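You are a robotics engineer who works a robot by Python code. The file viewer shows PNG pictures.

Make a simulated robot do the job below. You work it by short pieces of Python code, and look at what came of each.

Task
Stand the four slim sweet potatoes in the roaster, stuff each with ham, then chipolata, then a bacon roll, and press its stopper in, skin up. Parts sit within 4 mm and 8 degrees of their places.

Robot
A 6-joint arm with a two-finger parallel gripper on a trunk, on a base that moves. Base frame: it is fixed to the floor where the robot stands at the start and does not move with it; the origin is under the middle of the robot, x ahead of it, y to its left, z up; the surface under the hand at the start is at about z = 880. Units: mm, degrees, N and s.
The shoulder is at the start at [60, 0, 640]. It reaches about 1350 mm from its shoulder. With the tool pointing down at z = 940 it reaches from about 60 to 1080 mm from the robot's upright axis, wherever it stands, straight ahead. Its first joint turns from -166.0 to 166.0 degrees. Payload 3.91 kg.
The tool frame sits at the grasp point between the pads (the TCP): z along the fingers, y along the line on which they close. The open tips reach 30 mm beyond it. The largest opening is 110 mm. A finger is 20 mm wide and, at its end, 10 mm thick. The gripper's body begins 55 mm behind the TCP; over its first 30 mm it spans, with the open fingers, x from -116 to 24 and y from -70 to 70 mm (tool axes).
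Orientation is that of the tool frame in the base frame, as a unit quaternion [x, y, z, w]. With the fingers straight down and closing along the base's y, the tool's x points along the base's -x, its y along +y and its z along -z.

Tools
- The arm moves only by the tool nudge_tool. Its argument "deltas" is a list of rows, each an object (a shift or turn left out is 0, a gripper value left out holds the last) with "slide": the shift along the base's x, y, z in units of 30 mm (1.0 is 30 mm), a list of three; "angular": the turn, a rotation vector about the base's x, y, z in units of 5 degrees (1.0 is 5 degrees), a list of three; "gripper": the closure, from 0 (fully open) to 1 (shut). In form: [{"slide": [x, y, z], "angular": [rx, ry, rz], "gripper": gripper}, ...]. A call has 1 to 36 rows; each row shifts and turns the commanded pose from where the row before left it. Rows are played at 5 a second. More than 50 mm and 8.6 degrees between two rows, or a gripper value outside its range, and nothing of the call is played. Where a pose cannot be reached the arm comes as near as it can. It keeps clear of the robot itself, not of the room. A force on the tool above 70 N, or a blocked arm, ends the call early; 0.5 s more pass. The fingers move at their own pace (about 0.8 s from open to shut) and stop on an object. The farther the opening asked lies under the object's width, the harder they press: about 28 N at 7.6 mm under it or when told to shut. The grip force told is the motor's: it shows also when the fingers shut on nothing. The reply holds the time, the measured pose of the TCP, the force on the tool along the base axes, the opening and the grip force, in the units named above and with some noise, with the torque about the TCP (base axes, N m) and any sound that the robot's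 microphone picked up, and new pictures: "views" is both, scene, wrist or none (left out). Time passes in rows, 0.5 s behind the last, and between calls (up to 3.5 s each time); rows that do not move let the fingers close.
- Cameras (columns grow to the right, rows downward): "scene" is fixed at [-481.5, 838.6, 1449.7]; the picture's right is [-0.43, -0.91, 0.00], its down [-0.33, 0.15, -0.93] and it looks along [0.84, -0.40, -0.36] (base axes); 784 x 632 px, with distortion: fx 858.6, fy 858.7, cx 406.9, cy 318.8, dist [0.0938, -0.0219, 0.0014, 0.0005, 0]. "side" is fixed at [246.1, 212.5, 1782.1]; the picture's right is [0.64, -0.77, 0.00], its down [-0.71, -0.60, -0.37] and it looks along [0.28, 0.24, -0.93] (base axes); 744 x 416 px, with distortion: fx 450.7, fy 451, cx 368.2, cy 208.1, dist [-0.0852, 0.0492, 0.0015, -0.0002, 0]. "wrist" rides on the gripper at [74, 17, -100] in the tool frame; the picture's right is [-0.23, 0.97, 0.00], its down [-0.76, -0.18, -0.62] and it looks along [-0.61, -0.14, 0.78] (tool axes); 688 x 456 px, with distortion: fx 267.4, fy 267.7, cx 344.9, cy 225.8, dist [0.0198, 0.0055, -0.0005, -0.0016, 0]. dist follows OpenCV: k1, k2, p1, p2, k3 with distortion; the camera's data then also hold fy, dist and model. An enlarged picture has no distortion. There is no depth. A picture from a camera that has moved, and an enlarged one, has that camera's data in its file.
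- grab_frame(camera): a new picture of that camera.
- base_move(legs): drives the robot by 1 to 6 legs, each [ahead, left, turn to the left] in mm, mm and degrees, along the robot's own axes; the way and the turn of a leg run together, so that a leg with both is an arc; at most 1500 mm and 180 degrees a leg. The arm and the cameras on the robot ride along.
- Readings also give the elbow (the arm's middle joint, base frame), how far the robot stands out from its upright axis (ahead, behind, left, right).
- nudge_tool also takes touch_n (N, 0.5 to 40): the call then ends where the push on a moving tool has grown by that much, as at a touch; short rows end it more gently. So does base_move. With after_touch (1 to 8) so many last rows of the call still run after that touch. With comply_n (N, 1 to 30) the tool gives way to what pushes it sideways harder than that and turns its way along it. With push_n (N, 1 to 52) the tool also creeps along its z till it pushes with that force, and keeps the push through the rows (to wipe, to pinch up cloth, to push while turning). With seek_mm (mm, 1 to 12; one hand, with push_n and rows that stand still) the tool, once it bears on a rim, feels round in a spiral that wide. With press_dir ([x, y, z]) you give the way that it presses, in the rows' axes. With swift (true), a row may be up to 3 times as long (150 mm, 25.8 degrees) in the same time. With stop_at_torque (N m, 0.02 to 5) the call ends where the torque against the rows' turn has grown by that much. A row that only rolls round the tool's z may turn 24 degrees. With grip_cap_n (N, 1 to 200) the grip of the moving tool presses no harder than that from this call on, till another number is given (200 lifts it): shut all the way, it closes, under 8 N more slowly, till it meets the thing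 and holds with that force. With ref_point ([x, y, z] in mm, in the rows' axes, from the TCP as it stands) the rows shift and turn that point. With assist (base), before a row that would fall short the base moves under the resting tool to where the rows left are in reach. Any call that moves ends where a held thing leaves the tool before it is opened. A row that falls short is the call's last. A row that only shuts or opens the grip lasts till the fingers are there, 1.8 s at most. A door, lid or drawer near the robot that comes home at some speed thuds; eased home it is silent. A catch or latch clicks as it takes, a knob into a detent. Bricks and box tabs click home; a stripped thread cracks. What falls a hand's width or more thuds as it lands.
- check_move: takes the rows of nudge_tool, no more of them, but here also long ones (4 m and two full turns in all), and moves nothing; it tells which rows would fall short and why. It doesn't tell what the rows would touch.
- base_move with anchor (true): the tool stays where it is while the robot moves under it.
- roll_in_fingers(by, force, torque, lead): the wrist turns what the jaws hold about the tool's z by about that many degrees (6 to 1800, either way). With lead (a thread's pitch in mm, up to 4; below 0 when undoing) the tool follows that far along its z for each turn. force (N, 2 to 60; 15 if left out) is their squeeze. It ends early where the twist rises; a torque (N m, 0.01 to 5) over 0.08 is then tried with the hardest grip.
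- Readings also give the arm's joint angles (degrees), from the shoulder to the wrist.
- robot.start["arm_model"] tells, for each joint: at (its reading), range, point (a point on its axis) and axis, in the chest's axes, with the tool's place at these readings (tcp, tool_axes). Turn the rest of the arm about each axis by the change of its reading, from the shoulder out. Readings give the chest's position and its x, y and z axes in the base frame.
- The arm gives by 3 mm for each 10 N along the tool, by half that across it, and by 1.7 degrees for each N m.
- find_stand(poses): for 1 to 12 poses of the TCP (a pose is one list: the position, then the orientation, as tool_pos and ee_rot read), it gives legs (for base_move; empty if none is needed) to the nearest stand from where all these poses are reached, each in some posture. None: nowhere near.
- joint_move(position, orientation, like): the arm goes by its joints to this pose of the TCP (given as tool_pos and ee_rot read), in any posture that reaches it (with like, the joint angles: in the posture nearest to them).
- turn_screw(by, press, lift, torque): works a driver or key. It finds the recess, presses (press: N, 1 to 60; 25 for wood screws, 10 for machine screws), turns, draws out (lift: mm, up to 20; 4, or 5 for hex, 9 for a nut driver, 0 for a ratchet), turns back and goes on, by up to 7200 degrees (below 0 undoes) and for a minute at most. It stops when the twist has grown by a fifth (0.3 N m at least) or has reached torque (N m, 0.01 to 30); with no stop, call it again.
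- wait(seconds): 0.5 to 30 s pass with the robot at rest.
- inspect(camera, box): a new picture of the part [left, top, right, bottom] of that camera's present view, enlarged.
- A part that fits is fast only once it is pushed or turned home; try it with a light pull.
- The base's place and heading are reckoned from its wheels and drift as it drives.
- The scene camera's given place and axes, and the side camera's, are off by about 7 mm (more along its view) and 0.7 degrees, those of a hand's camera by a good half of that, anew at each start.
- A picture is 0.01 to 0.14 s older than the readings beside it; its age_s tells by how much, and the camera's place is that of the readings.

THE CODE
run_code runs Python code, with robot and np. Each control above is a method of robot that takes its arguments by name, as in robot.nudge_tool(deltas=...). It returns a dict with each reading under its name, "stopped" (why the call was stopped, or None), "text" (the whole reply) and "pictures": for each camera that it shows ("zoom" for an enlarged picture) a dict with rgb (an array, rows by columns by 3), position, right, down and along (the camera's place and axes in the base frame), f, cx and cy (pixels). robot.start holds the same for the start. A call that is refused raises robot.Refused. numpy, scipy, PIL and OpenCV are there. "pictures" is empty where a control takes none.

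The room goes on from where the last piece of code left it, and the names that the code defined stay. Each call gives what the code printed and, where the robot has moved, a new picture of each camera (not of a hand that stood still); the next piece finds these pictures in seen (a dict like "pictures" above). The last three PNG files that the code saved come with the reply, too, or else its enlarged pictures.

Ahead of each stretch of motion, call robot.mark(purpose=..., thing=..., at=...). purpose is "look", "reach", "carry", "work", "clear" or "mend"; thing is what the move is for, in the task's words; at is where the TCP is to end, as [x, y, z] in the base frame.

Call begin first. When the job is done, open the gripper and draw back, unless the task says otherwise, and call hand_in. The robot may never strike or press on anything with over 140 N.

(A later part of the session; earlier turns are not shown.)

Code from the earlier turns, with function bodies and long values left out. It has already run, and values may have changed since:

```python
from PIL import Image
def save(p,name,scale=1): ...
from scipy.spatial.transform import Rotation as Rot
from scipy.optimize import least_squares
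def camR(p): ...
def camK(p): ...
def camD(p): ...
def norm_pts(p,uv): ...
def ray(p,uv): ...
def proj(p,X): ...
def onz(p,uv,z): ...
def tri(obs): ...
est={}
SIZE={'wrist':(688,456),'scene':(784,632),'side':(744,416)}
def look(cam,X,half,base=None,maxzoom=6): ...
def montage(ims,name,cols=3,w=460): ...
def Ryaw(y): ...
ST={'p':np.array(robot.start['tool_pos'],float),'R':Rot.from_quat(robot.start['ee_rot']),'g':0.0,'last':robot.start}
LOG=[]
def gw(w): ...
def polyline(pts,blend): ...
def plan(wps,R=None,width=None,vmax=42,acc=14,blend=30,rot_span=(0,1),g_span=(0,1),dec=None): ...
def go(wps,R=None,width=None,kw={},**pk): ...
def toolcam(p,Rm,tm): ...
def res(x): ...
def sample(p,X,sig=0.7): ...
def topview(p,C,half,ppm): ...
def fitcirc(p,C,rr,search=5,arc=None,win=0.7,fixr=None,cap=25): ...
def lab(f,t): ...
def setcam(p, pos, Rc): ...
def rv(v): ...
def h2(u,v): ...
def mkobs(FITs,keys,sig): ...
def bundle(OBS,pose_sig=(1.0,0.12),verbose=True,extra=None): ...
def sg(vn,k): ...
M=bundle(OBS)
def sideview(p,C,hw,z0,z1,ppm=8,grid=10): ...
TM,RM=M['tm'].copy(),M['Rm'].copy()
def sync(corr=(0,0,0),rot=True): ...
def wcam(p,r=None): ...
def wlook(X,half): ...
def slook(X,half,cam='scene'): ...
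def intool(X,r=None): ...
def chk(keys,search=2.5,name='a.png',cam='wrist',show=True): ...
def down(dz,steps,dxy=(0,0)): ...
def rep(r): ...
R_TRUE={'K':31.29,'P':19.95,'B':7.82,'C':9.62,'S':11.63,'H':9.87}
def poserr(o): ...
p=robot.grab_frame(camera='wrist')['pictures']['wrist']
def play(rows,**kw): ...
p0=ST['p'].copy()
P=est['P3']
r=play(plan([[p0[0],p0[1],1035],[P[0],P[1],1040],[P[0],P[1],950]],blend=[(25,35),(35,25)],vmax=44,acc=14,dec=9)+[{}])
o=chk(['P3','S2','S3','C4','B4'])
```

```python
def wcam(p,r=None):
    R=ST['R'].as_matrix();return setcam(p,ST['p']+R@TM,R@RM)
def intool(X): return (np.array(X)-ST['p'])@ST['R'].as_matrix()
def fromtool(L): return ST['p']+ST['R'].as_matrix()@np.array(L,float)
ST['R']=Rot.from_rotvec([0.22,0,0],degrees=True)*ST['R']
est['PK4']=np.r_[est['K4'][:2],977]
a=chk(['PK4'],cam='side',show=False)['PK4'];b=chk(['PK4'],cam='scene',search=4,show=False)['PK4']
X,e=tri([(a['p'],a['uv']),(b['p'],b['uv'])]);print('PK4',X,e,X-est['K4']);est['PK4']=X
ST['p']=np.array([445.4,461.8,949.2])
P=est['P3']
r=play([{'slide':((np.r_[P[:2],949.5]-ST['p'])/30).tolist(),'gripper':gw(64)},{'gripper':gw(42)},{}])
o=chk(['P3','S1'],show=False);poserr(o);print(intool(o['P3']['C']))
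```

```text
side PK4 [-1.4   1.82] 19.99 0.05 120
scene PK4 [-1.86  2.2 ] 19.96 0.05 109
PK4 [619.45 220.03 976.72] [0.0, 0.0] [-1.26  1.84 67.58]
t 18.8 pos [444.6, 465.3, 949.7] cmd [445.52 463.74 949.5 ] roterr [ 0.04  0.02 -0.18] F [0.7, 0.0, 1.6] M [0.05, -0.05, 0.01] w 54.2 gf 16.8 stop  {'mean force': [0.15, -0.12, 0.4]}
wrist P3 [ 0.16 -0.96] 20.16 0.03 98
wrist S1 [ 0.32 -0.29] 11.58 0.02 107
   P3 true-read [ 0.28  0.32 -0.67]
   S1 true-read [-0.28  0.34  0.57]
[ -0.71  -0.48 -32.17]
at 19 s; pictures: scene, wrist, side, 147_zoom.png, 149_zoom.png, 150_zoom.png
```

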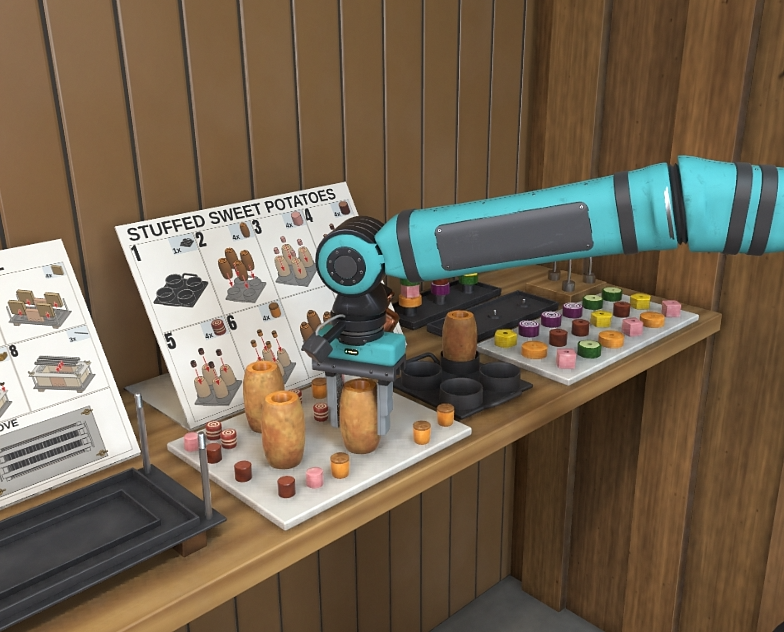

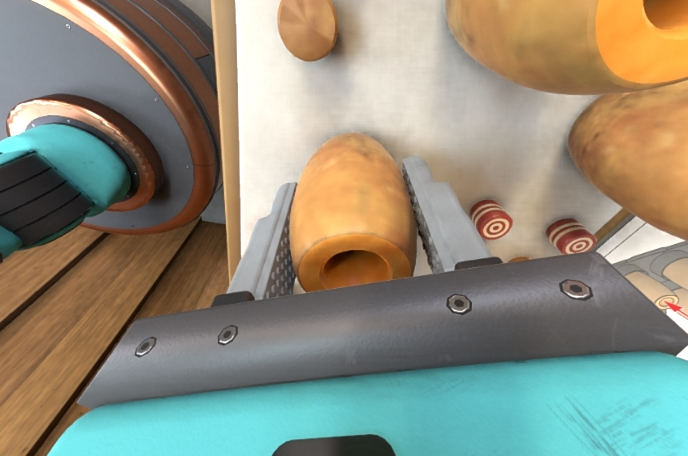

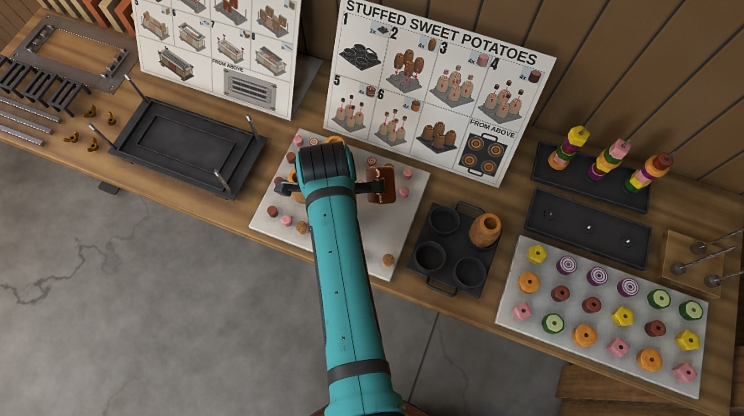

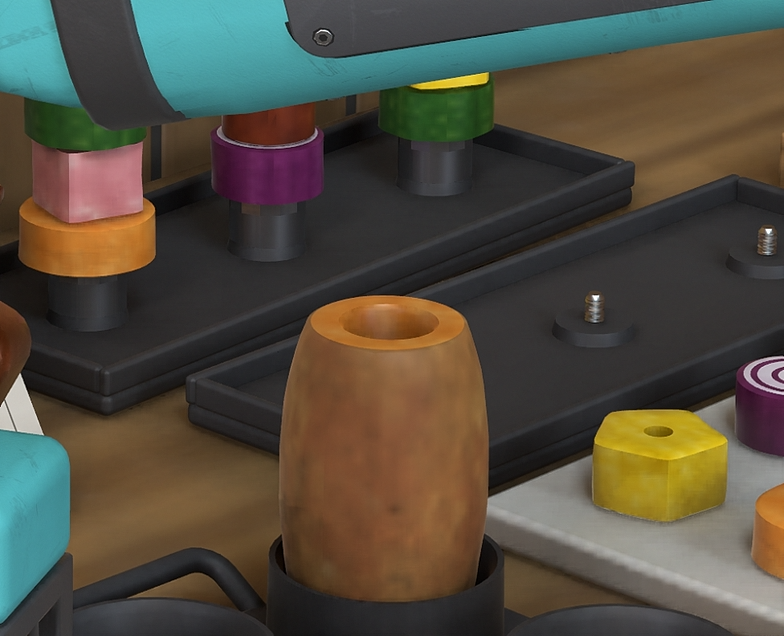

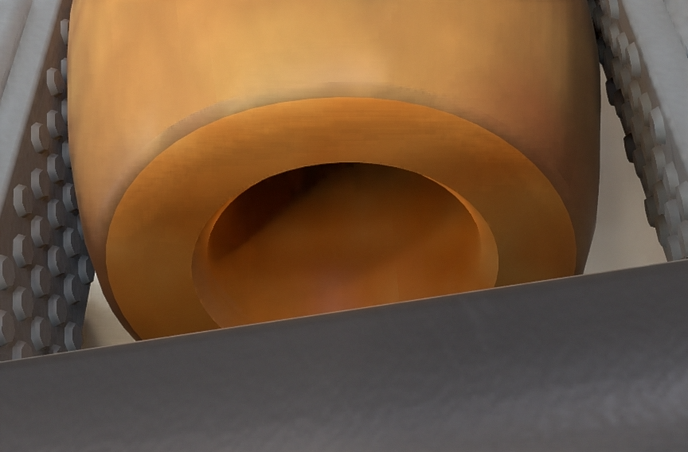

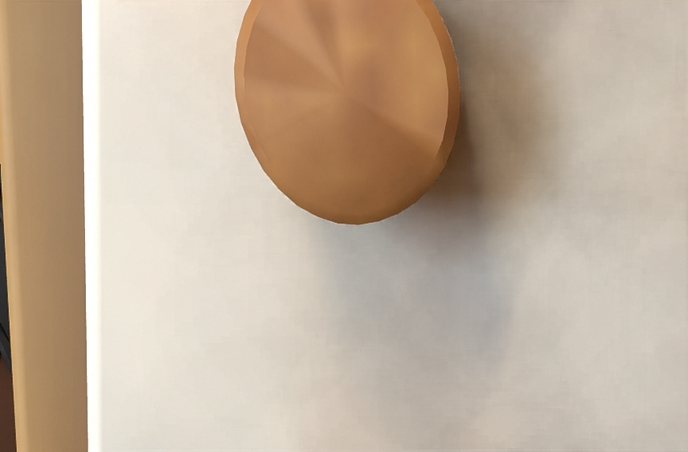

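```python
def tiny(): Image.new('RGB',(8,8)).save('t.png')
K=est['K3'];p0=ST['p'].copy()
robot.mark(purpose='carry',thing='sweet potato',at=[K[0],K[1],944.5])
T=np.r_[K[:2]+[0,-0.8]]
r=play(plan([[p0[0],p0[1],1005],[T[0],T[1],1005],[T[0],T[1],953]],blend=[(28,40),(40,25)],vmax=40,acc=12,dec=6)+[{},{}])
o=chk(['K2','K3','PK4'],show=False);poserr(o)
est['Ph']=fromtool([0,0,-32.3]);o2=chk(['Ph'],show=False);o3=chk(['Ph'],cam='scene',search=4,show=False)
montage([f['img'] for f in list(o.values())+[o2['Ph'],o3['Ph']]],'a.png',5,240)
```

```text
t 22.3 pos [539.1, 194.9, 954.8] cmd [539.74 193.05 953.  ] roterr [-0.03  0.17 -0.18] F [1.1, -0.1, -1.2] M [-0.01, 0.03, 0.01] w 54.2 gf 16.5 stop  {'mean force': [-0.22, -0.2, -1.63]}
wrist K3 [-1.06  2.32] 31.99 0.09 90
wrist PK4 [-2.21  0.38] 20.09 0.15 85
   K3 true-read [ 1.96 -3.57 -3.07]
   PK4 true-read [ 3.06 -0.62 -0.52]
wrist Ph [-0.36  0.19] 19.67 0.08 80
scene Ph [ 3.9  -1.14] 19.55 0.11 93
at 22 s; pictures: scene, wrist, side, a.png
```

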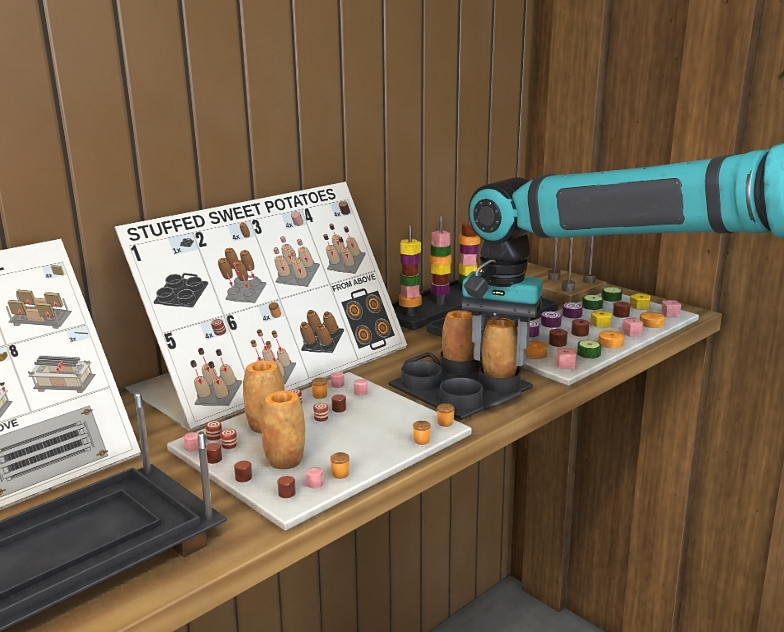

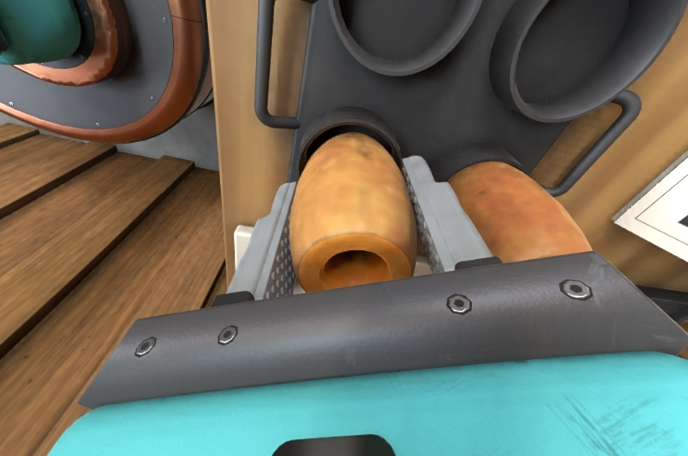

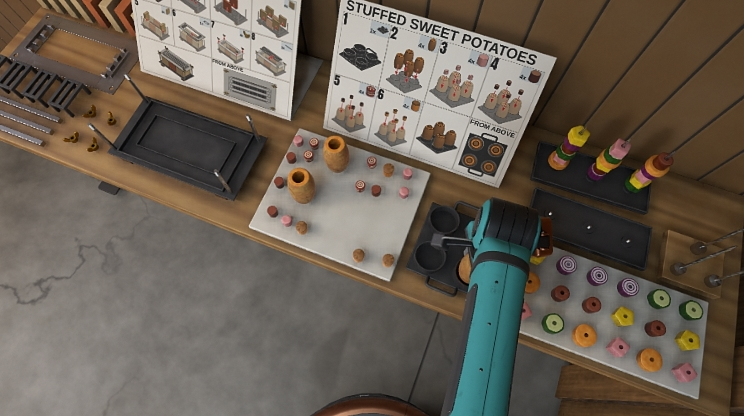

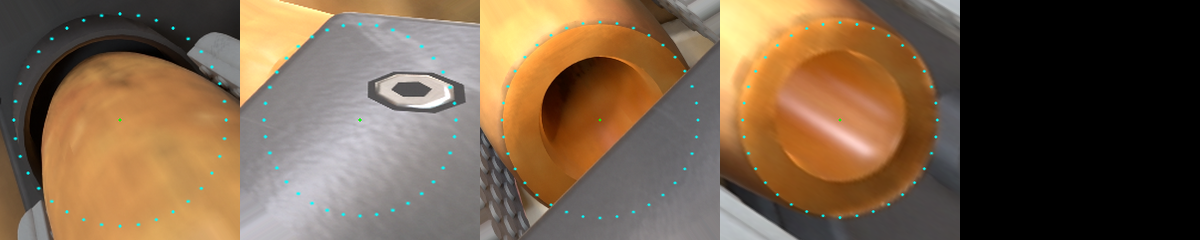

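```python
HELD={'cyl':None}
STAND={}  # name -> (radius, z0, z1) of tall things
def hand_occl(L,m=1.0):
    w=ST['last']['gripper_width']/2;t=np.linspace(0.05,0.985,160)[None,:,None];Q=TM+(L[:,None,:]-TM)*t
    x,y,z=abs(Q[...,0]),abs(Q[...,1]),Q[...,2]
    o=(x<23.4+m)&(y<56+m)&(z<-54+m)
    o|=(x<10+m)&(y>w-m)&(y<w+10.5+m)&(z<30+m)
    o|=(x<10+m)&(y>w-m)&(y<w+15.5+m)&(z<6+m)
    return o.any(1),Q
def visarc(p,C,r,held=True,pad=1.5):
    a=np.arange(0,360,3.);ok=np.ones(len(a),bool);H,W=p['rgb'].shape[:2]
    for rr in (r-pad,r+pad):
        X=C+rr*np.c_[np.cos(np.radians(a)),np.sin(np.radians(a)),0*a];uv=proj(p,X)
        ok&=(uv[:,0]>2)&(uv[:,0]<W-3)&(uv[:,1]>2)&(uv[:,1]<H-3)
        if p['cam']=='wrist':
            o,Q=hand_occl(intool(X));ok&=~o
            if held and HELD['cyl']:
                hr,z0,z1=HELD['cyl'];ok&=~((np.hypot(Q[...,0],Q[...,1])<hr)&(Q[...,2]>z0)&(Q[...,2]<z1)).any(1)
    return [(u,u+1) for u in a[ok]]
def look(cam,X,half,base=None,maxzoom=6):
    p=base;X=np.array(X,float);W,H=SIZE[cam]
    a=np.linspace(0,2*np.pi,24);Y=np.r_[X+half*np.c_[np.cos(a),np.sin(a),0*a],[X+[0,0,half*.5],X-[0,0,half*.5]]]
    if ((Y-p['position'])@p['along']).min()<10: return None
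    uv=proj(p,Y);ins=(uv[:,0]>0)&(uv[:,0]<W)&(uv[:,1]>0)&(uv[:,1]<H)
    if ins.mean()<0.25: return None
    uv=np.clip(uv,0,[W,H]);lo,hi=uv.min(0),uv.max(0);c=(lo+hi)/2
    s=min(1,max((hi[0]-lo[0])/W,(hi[1]-lo[1])/H,1/maxzoom));w,h=W*s,H*s
    l=min(max(c[0]-w/2,0),W-w);t=min(max(c[1]-h/2,0),H-h)
    z=robot.inspect(camera=cam,box=[int(round(l)),int(round(t)),int(round(l+w)),int(round(t+h))])['pictures']['zoom']
    z['cam']=cam;return z
IM=[]
def chk(keys,search=2.5,cam='wrist',held=True,fix=False,quiet=False,rr=None):
    out={}
    for k in keys:
        hf={'K':40,'P':28}.get(k[0],18);r0=R_TRUE[k[0]]
        p=wlook(est[k],hf) if cam=='wrist' else slook(est[k],hf,cam)
        if p is None: continue
        arc=visarc(p,est[k],r0,held)
        if len(arc)<30: continue
        fx=fix or len(arc)<75
        f=fitcirc(p,est[k],rr or ((r0-.2,r0+.2) if fx else (r0-.4,r0+.4)),search=search,arc=arc,cap=4 if k[0]=='K' else 12,win=0.5,fixr=r0 if fx else None)
        if not quiet: print(cam,k,(f['C']-est[k])[:2],'r',round(f['r'],2),'mad',round(f['mad'],2),f['n'],'/',len(arc))
        IM.append(lab(f,cam[:2]+k));out[k]=f
    return out
def show(name='a.png'):
    if IM: montage(IM,name,6,200)
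    else: tiny()
    IM.clear()
g=M['geo'];SCR=np.array([[g[2],g[4],g[5]],[g[2],g[3],g[5]],[g[2],-g[3],g[5]],[g[2],-g[4],g[5]]])
def screws():
    # where the rail screws are seen by the scene camera, as offsets in the rail's face (tool y, tool z)
    p=slook(fromtool([23,0,-50]),62);q=setcam(p,intool(p['position']),ST['R'].as_matrix().T@camR(p).T)
    A=np.array([[0,1,0],[0,0,1],[1,0,0.]]);q=setcam(q,A@q['position'],A@camR(q).T);D=[]
    for s_ in SCR:
        f=fitcirc(q,A@s_,(1.7,2.3),search=4,cap=40,win=0.3);D.append((f['C']-A@s_)[:2])
    D=np.array(D);d=np.median(D,0);v=ST['R'].as_matrix()@np.r_[0,d]
    n=fromtool([23,0,-64])-p['position'];n/=np.linalg.norm(n);lat=np.array([-n[1],n[0],0]);lat/=np.linalg.norm(lat);up=np.cross(n,lat)
    print('screws',D.ravel(),'lat',round(v@lat,2),'up',round(v@up,2),'lat dir',lat,'up dir',up);return v,lat,up
o=chk(['K1','K2']);screws();show()
```

```text
wrist K1 [-1.74 -2.08] r 31.04 mad 0.0 75 / 75
wrist K2 [-1.11 -1.89] r 31.29 mad 0.05 52 / 52
screws [ 1.96 -1.51  1.99 -1.49  1.99 -1.54  2.   -1.56] lat 1.94 up 1.59 lat dir [0.53 0.85 0.  ] up dir [ 0.3  -0.19  0.94]
at 22 s; pictures: a.png
```

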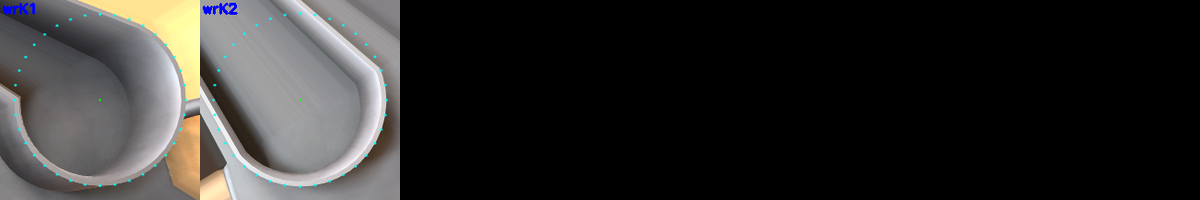

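```python
ST['p']=ST['p']+[1.0,1.7,1.5]
r=play(down(0,[3.5,3,2,1.5,1.2,1],(-0.8,-0.6)),touch_n=4)
o=chk(['K1','K2']);screws();show()
```

```text
t 24.2 pos [537.9, 193.6, 944.4] cmd [539.94 194.15 944.4 ] roterr [-0.03  0.17 -0.18] F [-0.6, -0.6, -1.6] M [0.0, -0.05, 0.0] w 54.2 gf 16.7 stop stopped in row 6: the force on the tool changed by as much as was aske {}
wrist K1 [0.99 0.04] r 31.29 mad 0.01 69 / 69
wrist K2 [ 1.23 -0.15] r 31.29 mad 0.02 52 / 52
screws [-0.65 -0.31 -0.65 -0.32 -0.69 -0.35 -0.7  -0.38] lat -0.65 up 0.26 lat dir [0.53 0.85 0.  ] up dir [ 0.3  -0.19  0.93]
at 24 s; pictures: scene, wrist, side, a.png
```

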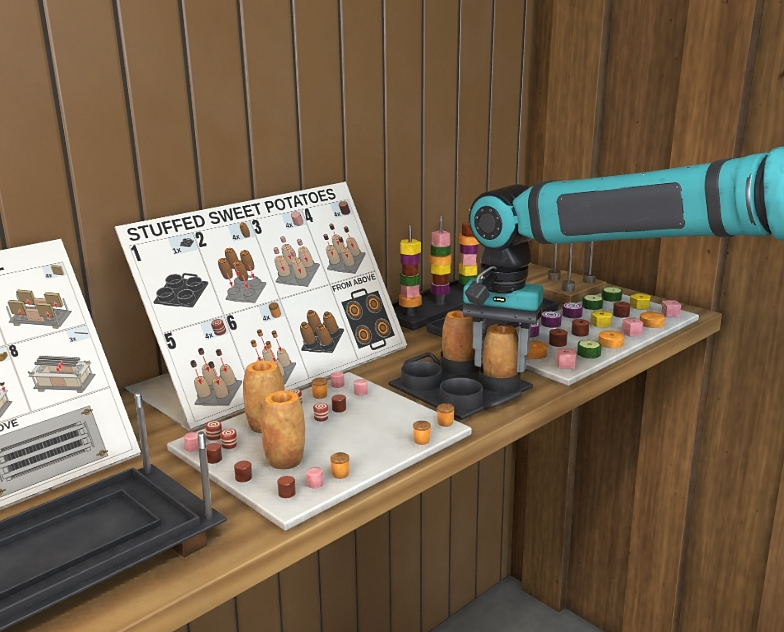

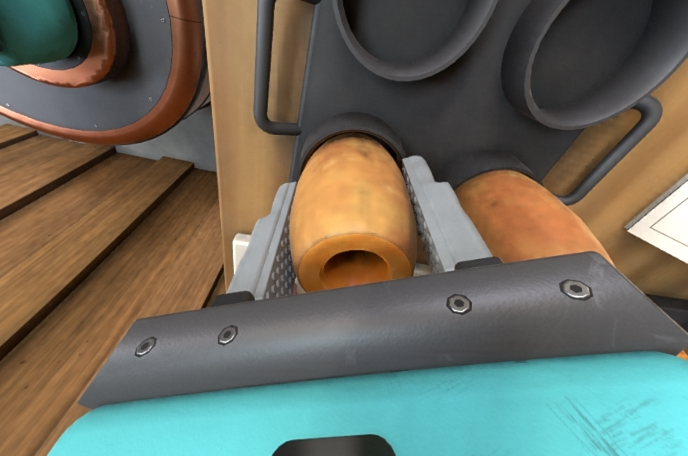

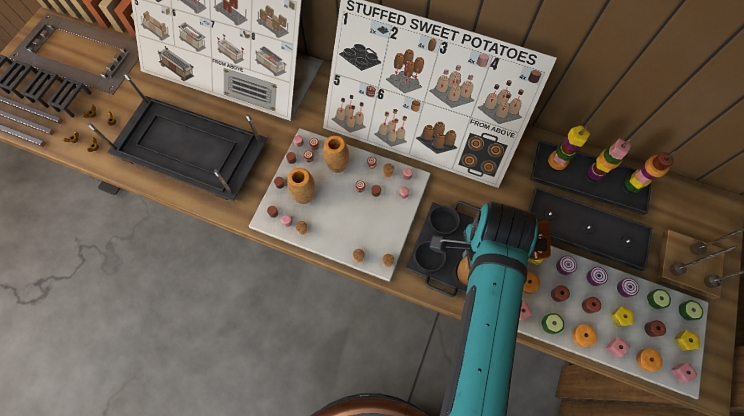

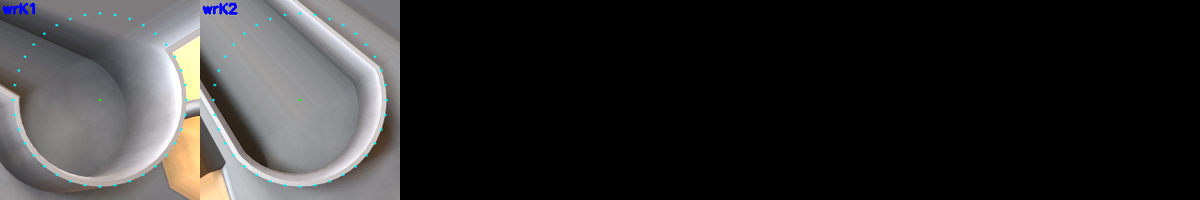

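```python
ST['p']=ST['p']+[-1.0,0,0.5]
p0=ST['p'].copy();P=est['P1']+[-0.7,1.7,0]
robot.mark(purpose='clear',thing='sweet potato',at=[p0[0],p0[1],1025])
r=play([{'gripper':gw(68)}])
robot.mark(purpose='reach',thing='sweet potato',at=[P[0],P[1],950])
r=play(plan([[p0[0],p0[1],1042],[P[0],P[1],1045],[P[0],P[1],950.5]],blend=[(28,35),(35,28)],vmax=44,acc=14,dec=9)+[{}])
o=chk(['P1','B4','B3','C4'],search=3.5);poserr(o);print(intool(o['P1']['C']));screws();show()
```

```text
t 24.8 pos [538.9, 193.2, 944.3] cmd [538.94 194.15 944.9 ] roterr [ 0.17  0.34 -0.18] F [0.0, -0.6, 0.1] M [-0.02, 0.04, -0.03] w 68.5 gf 0.1 stop  {'mean force': [0.17, 0.0, -0.36]}
t 28.7 pos [556.0, 561.9, 949.3] cmd [554.57 560.4  950.5 ] roterr [ 0.02  0.27 -0.03] F [0.7, 0.1, -0.4] M [0.01, 0.03, -0.02] w 68.5 gf 0.1 stop  {}
wrist P1 [ 0.23 -0.73] r 19.95 mad 0.12 41 / 58
wrist B3 [-2.57  3.18] r 7.82 mad 0.18 61 / 73
   P1 true-read [-0.23  0.73  0.  ]
   B3 true-read [ 2.57 -3.18  0.  ]
[ -2.29  -0.98 -31.18]
screws [0.04 1.05 0.08 1.02 0.32 1.1  0.27 1.09] lat 0.16 up -0.95 lat dir [0.25 0.97 0.  ] up dir [ 0.38 -0.1   0.92]
at 29 s; pictures: scene, wrist, side, a.png
```

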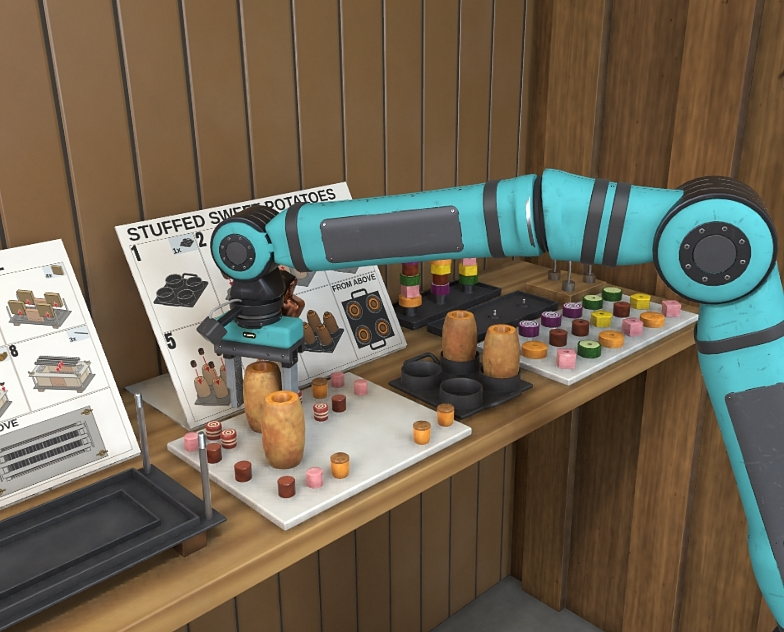

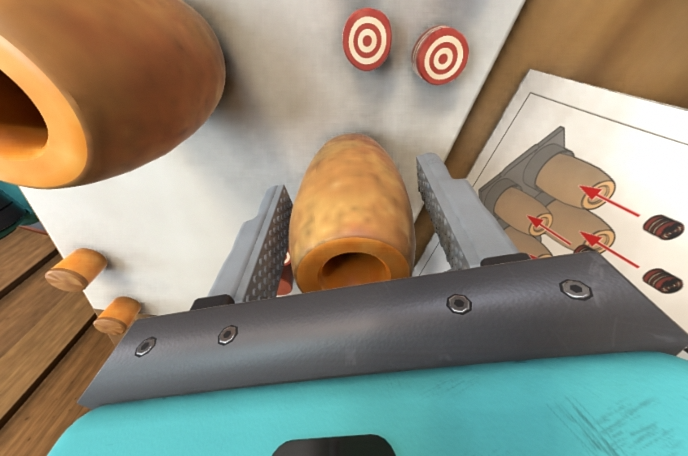

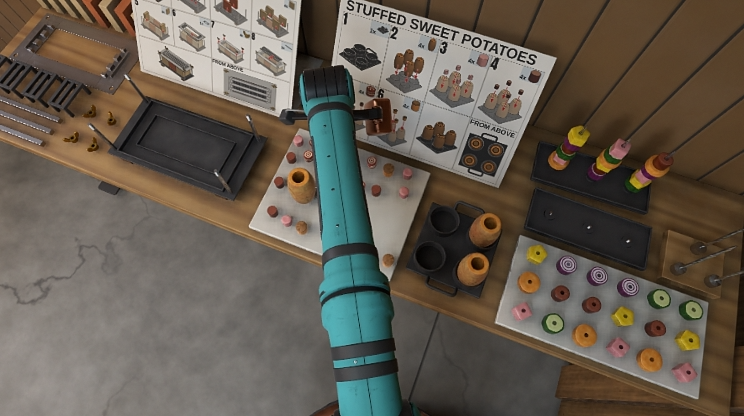

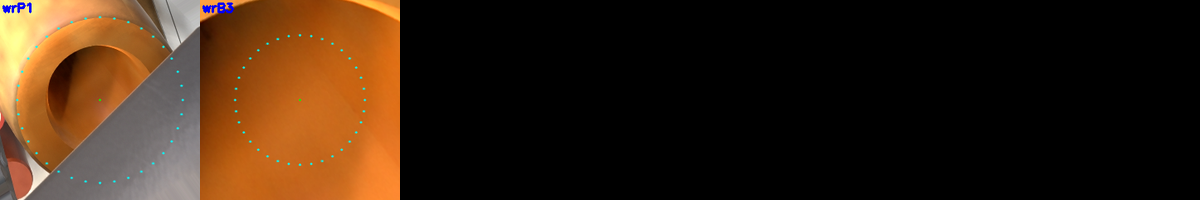

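```python
def screw_rays():
    p=slook(fromtool([23,0,-50]),62);q=setcam(p,intool(p['position']),ST['R'].as_matrix().T@camR(p).T)
    A=np.array([[0,1,0],[0,0,1],[1,0,0.]]);q=setcam(q,A@q['position'],A@camR(q).T);D=[];U=[]
    for s_ in SCR:
        f=fitcirc(q,A@s_,(1.7,2.3),search=4,cap=40,win=0.3);D.append((f['C']-A@s_)[:2]);U.append(ray(p,f['uv'])[0])
    D=np.array(D);n=(np.linalg.norm(D[:,None]-D[None],axis=-1)<0.7);ok=n[n.sum(1).argmax()]
    return [(s_,p['position'],u) for s_,u,k in zip(SCR,U,ok) if k] if ok.sum()>=2 else []
def pose(o,use_scr=True,apply=True):
    S=screw_rays() if use_scr else [];R=ST['R'].as_matrix()
    W=[]
    for k,f in o.items():
        d=intool(f['C'])-TM;W.append((est[k],d/np.linalg.norm(d),{'K':.12,'B':.12,'H':.3}.get(k[0],.2)))
    def res(x):
        t,Rr=ST['p']+x[:3],rv(x[3:])@R;e=[x[:3]/1.5,x[3:]/0.15]
        for X,d,s_ in W: e.append(np.cross((X-t)@Rr-TM,d)/s_)
        for L,c,u in S: e.append(np.cross(t+Rr@L-c,u)/0.3)
        return np.concatenate(e)
    s=least_squares(res,np.zeros(6),loss='soft_l1',f_scale=1.5)
    print('pose corr',s.x,'nscr',len(S),'res',np.round(np.linalg.norm(s.fun[6:].reshape(-1,3),axis=1),1),'true-read',ST['p']+s.x[:3]-ST['last']['tool_pos'])
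    LOG[-1]['true']=ST['p']+s.x[:3]
    if apply: ST['p']=ST['p']+s.x[:3]
    return s.x
o=chk(['B1','B2','S2']);pose(o)
P=est['P1']
r=play([{'slide':((np.r_[P[:2],949.5]-ST['p'])/30).tolist(),'gripper':gw(63)},{'gripper':gw(42)},{}])
o=chk(['B1','B2','S2']);pose(o);o=chk(['P1']);print(intool(o['P1']['C']))
assert 50<r['gripper_width']<57
K=est['K1'];p0=ST['p'].copy()
robot.mark(purpose='carry',thing='sweet potato',at=[K[0],K[1],944.5])
r=play(plan([[p0[0],p0[1],1005],[K[0],K[1],1005],[K[0],K[1],954]],blend=[(28,40),(40,25)],vmax=40,acc=12,dec=6)+[{},{}])
HELD['cyl']=(28,-33,58)
o=chk(['K2','K1','H4']);pose(o,apply=False);show()
```

```text
wrist B1 [0.02 0.32] r 7.9 mad 0.07 120 / 120
wrist B2 [-0.24 -0.  ] r 7.89 mad 0.07 120 / 120
wrist S2 [-0.14 -1.91] r 11.95 mad 0.1 115 / 120
pose corr [ 0.17 -0.1  -1.12 -0.08  0.01 -0.19] nscr 4 res [0.7 0.3 0.2 0.1 0.2 0.4 0.2] true-read [-1.26 -1.6   0.08]
t 30.0 pos [555.2, 559.3, 949.0] cmd [555.27 558.7  949.5 ] roterr [ 0.12  0.23 -0.18] F [1.6, -0.9, 1.6] M [-0.08, -0.01, 0.04] w 55.4 gf 16.7 stop  {'mean force': [1.3, -0.86, 1.98]}
wrist B1 [-0.2   0.53] r 7.82 mad 0.08 120 / 120
wrist B2 [-0.13  0.37] r 7.81 mad 0.07 120 / 120
wrist S2 [0.5  0.23] r 11.87 mad 0.11 113 / 120
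pose corr [-0.02 -0.52  0.06  0.03  0.01 -0.14] nscr 4 res [0.3 0.5 0.3 0.4 0.3 0.4 0.4] true-read [ 0.05 -1.12  0.56]
wrist P1 [-1.12 -0.47] r 19.95 mad 0.08 49 / 59
[  0.91  -0.65 -32.11]
t 33.4 pos [595.8, 300.4, 954.0] cmd [596.33 299.16 954.  ] roterr [ 0.27  0.29 -0.18] F [0.8, 0.2, -1.8] M [0.02, 0.01, -0.01] w 55.4 gf 16.6 stop  {'mean force': [-0.07, -0.21, -1.9]}
wrist K2 [ 0.41 -1.24] r 31.11 mad 0.02 120 / 120
wrist K1 [ 0.03 -1.34] r 31.29 mad 0.04 50 / 53
pose corr [-0.24  1.5   0.75  0.16 -0.   -0.  ] nscr 4 res [0.2 0.3 0.3 0.3 0.4 0.4] true-read [0.29 0.26 0.75]
at 33 s; pictures: scene, wrist, side, a.png
```

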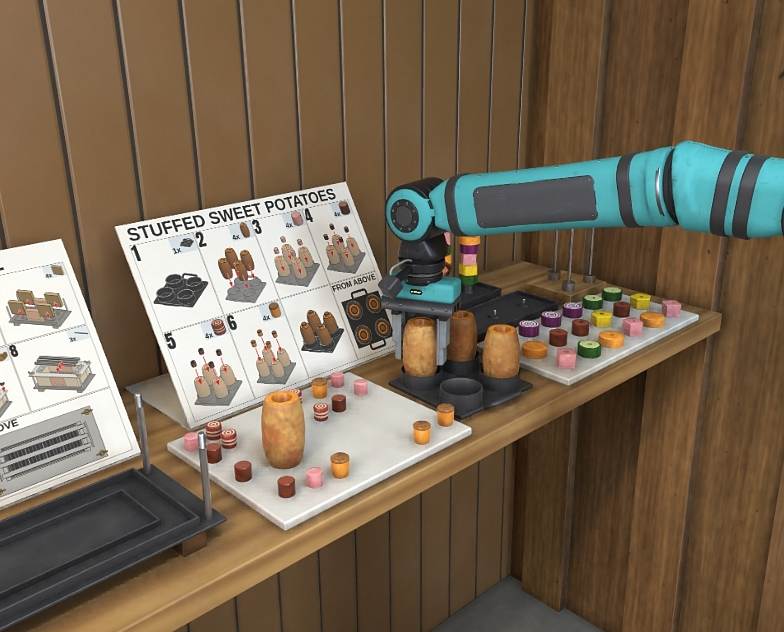

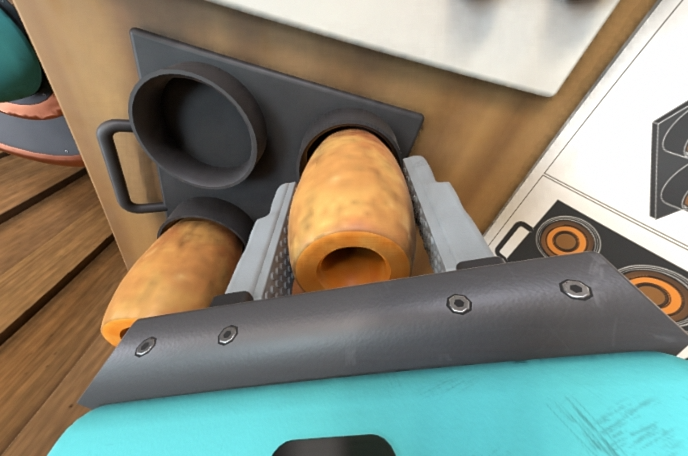

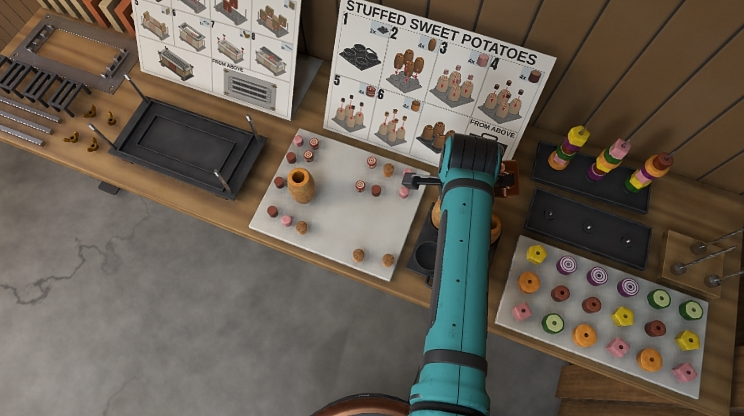

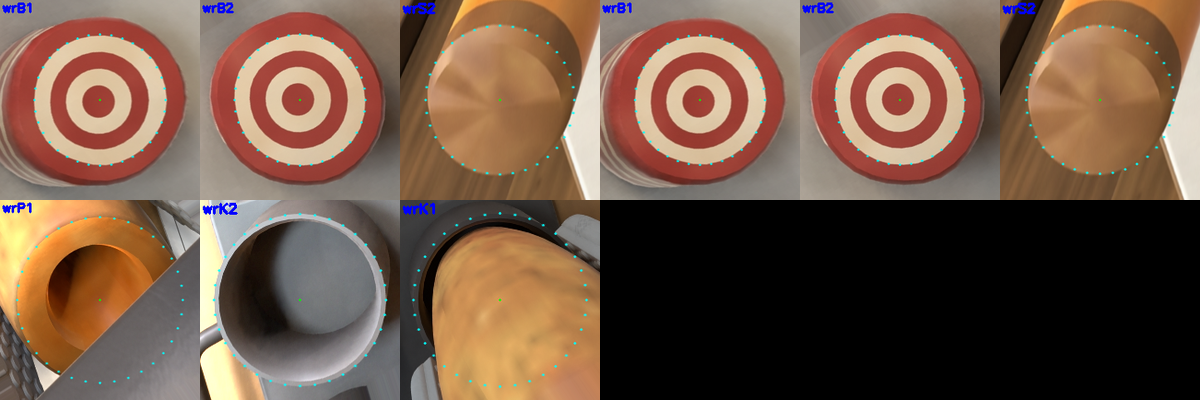

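```python
ST['p']=ST['p']+[-0.24,1.5,0.75];ST['R']=Rot.from_rotvec([0.05,0.08,-0.16],degrees=True)*ST['R']
r=play(down(0,[3.5,3,2.2,1.6,1.2,1],(1.3,-1.6)),touch_n=4)
o=chk(['K2']);pose(o)
assert r['stopped'] and ST['p'][2]<946.5
HELD['cyl']=None
p0=ST['p'].copy();P=est['P2']+[-0.3,0.7,0]
robot.mark(purpose='clear',thing='sweet potato',at=[p0[0],p0[1],1025])
r=play([{'gripper':gw(68)}])
robot.mark(purpose='reach',thing='sweet potato',at=[P[0],P[1],950])
r=play(plan([[p0[0],p0[1],1042],[P[0],P[1],1045],[P[0],P[1],950.5]],blend=[(28,35),(35,28)],vmax=44,acc=14,dec=9)+[{}])
o=chk(['S1','S2','C2','H2']);pose(o);o=chk(['P2']);print(intool(o['P2']['C']));show()
```

```text
t 35.2 pos [600.1, 298.3, 944.9] cmd [597.39 299.06 944.9 ] roterr [ 0.22  0.21 -0.02] F [0.3, -0.4, -1.7] M [-0.01, -0.01, -0.01] w 55.4 gf 16.6 stop stopped in row 6: the force on the tool changed by as much as was aske {}
wrist K2 [-1.02  0.36] r 31.35 mad 0.01 119 / 120
pose corr [ 0.9  -0.64 -0.24  0.06 -0.03 -0.02] nscr 4 res [0.3 0.2 0.1 0.3 0.4] true-read [-1.81  0.12 -0.24]
t 35.8 pos [598.4, 299.8, 943.1] cmd [598.29 298.42 944.66] roterr [-0.06 -0.17  0.13] F [-0.3, -0.4, -0.2] M [0.0, -0.02, -0.02] w 68.0 gf 0.2 stop  {'mean force': [-0.12, -0.18, -1.02]}
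t 39.4 pos [454.5, 566.0, 950.1] cmd [454.68 564.98 950.5 ] roterr [-0.1  -0.27  0.13] F [0.4, -0.7, 0.0] M [-0.02, 0.02, 0.03] w 68.0 gf 0.0 stop  {}
wrist S1 [0.82 0.57] r 11.68 mad 0.03 116 / 120
wrist C2 [0.7  0.89] r 10.28 mad 0.06 102 / 120
wrist H2 [0.96 0.39] r 9.92 mad 0.1 116 / 120
pose corr [-0.85 -0.83 -0.61 -0.12 -0.06 -0.08] nscr 4 res [0.9 0.8 0.9 0.4 0.3 0.9 1. ] true-read [-0.67 -1.85 -0.21]
wrist P2 [-0.   -0.18] r 19.95 mad 0.03 51 / 58
[ -0.71   0.84 -31.75]
at 39 s; pictures: scene, wrist, side, a.png
```

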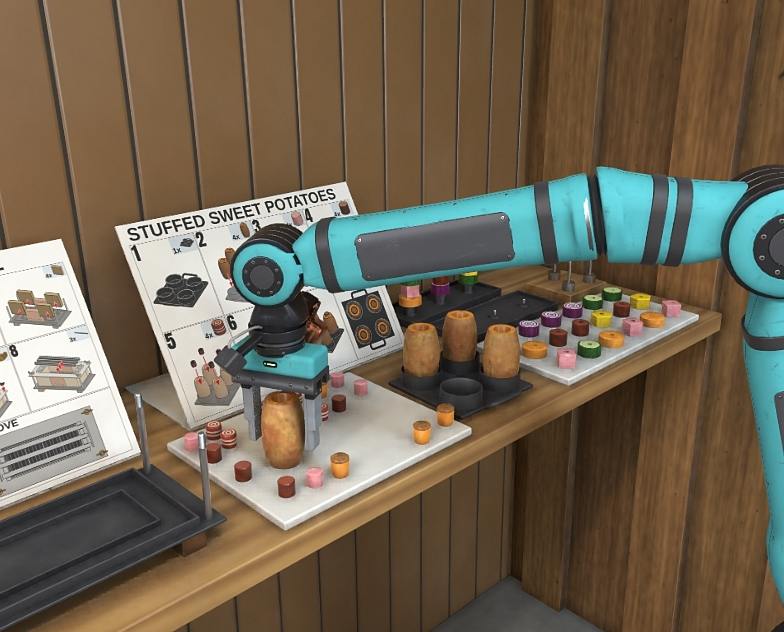

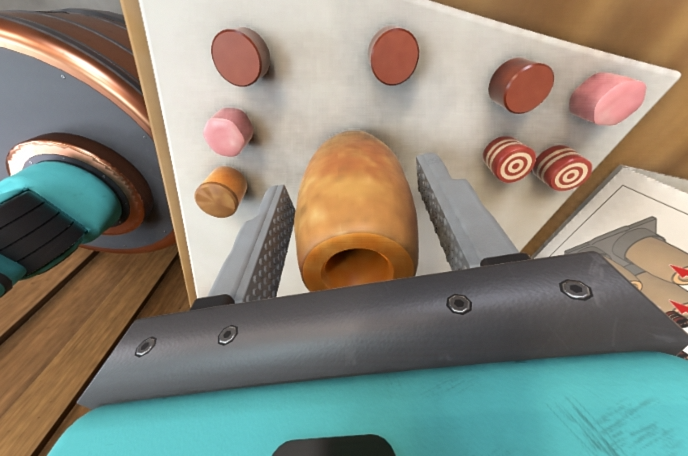

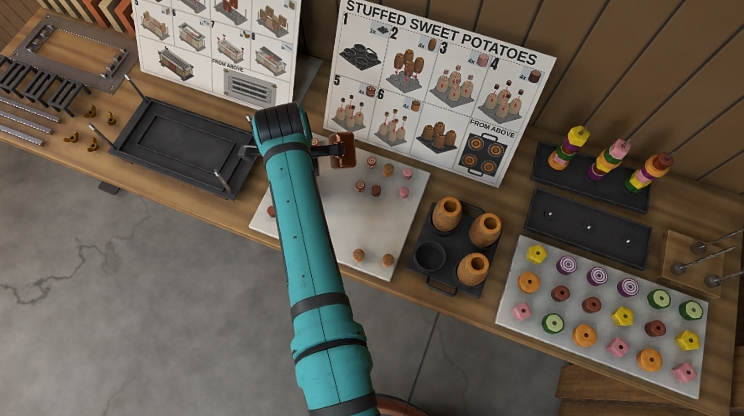

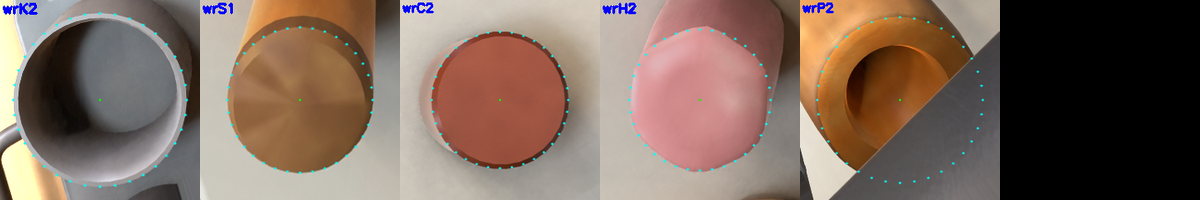

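```python
def meas_pot(k):
    n='P'+k
    if n not in est: est[n]=np.r_[est[k][:2],976.7]
    a=chk([n],cam='side',search=3.5,quiet=True)[n];b=chk([n],cam='scene',search=4,quiet=True)[n]
    X,e=tri([(a['p'],a['uv']),(b['p'],b['uv'])]);print(n,X,e,'off cup',(X-est[k])[:2],round(a['r'],2),round(b['r'],2));est[n]=X
for k in ('K1','K3','K4'): meas_pot(k)
chk(['K2'],cam='side')
o=chk(['B1','B2','C1','C3','H1'])
P=est['P2']
r=play([{'slide':((np.r_[P[:2],949.5]-ST['p'])/30).tolist(),'gripper':gw(63)},{'gripper':gw(42)},{}])
o=chk(['B1','B2','S1']);pose(o);o=chk(['P2']);print(intool(o['P2']['C']));hoff=o['P2']['C']-ST['p']
assert 50<r['gripper_width']<57
K=est['K2'];p0=ST['p'].copy();T=K[:2]+[0.3,-1.2]-hoff[:2]
robot.mark(purpose='carry',thing='sweet potato',at=[K[0],K[1],944.5])
r=play(plan([[p0[0],p0[1],1005],[T[0],T[1],1005],[T[0],T[1],954]],blend=[(28,40),(40,25)],vmax=40,acc=12,dec=6)+[{},{}])
HELD['cyl']=(28,-33,58)
o=chk(['K2','S3']);c=pose(o,apply=False);show()
```

```text
PK1 [598.03 299.06 976.77] [0.1, 0.1] off cup [ 1.7 -0.1] 19.98 20.01
PK3 [538.67 193.36 976.78] [0.1, 0.1] off cup [-1.07 -0.49] 19.94 19.93
PK4 [619.45 220.01 976.72] [0.0, 0.0] off cup [-1.25  1.81] 20.0 19.98
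side K2 [ 0.09 -0.08] r 31.31 mad 0.02 118 / 120
wrist B1 [-0.66  0.02] r 7.76 mad 0.07 120 / 120
wrist B2 [-0.44 -0.  ] r 7.77 mad 0.06 120 / 120
wrist C1 [-0.04  0.13] r 9.69 mad 0.05 109 / 120
wrist C3 [-0.38 -0.31] r 9.81 mad 0.05 93 / 120
wrist H1 [-0.35 -0.1 ] r 9.84 mad 0.1 119 / 120
t 40.6 pos [455.0, 566.1, 948.8] cmd [454.98 564.28 949.5 ] roterr [-0.16 -0.12  0.13] F [1.0, -1.3, 2.1] M [0.01, -0.05, 0.0] w 55.2 gf 16.9 stop  {'mean force': [0.16, -0.93, 1.4]}
wrist B1 [-0.49  0.64] r 7.79 mad 0.07 120 / 120
wrist B2 [-0.42  0.55] r 7.8 mad 0.06 120 / 120
wrist S1 [-0.24  0.75] r 11.62 mad 0.02 116 / 120
pose corr [ 0.22 -0.44 -0.05 -0.2  -0.19 -0.02] nscr 4 res [0.4 0.5 1.1 0.7 0.7 0.5 0.4] true-read [ 0.2  -2.26  0.65]
wrist P2 [0.05 0.05] r 19.95 mad 0.05 60 / 61
[  0.6    0.3  -32.18]
t 44.1 pos [516.0, 274.4, 954.4] cmd [515.85 273.12 954.  ] roterr [-0.16 -0.12  0.13] F [-1.0, 0.1, -2.0] M [0.02, -0.01, -0.01] w 55.2 gf 16.2 stop  {'mean force': [0.31, 0.02, -1.94]}
wrist K2 [ 0.47 -2.16] r 31.29 mad 0.08 37 / 54
pose corr [-0.63  1.87  0.51  0.49  0.01  0.11] nscr 4 res [1.  1.  0.7 0.9 1.3] true-read [-0.78  0.58  0.11]
at 44 s; pictures: scene, wrist, side, a.png
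```

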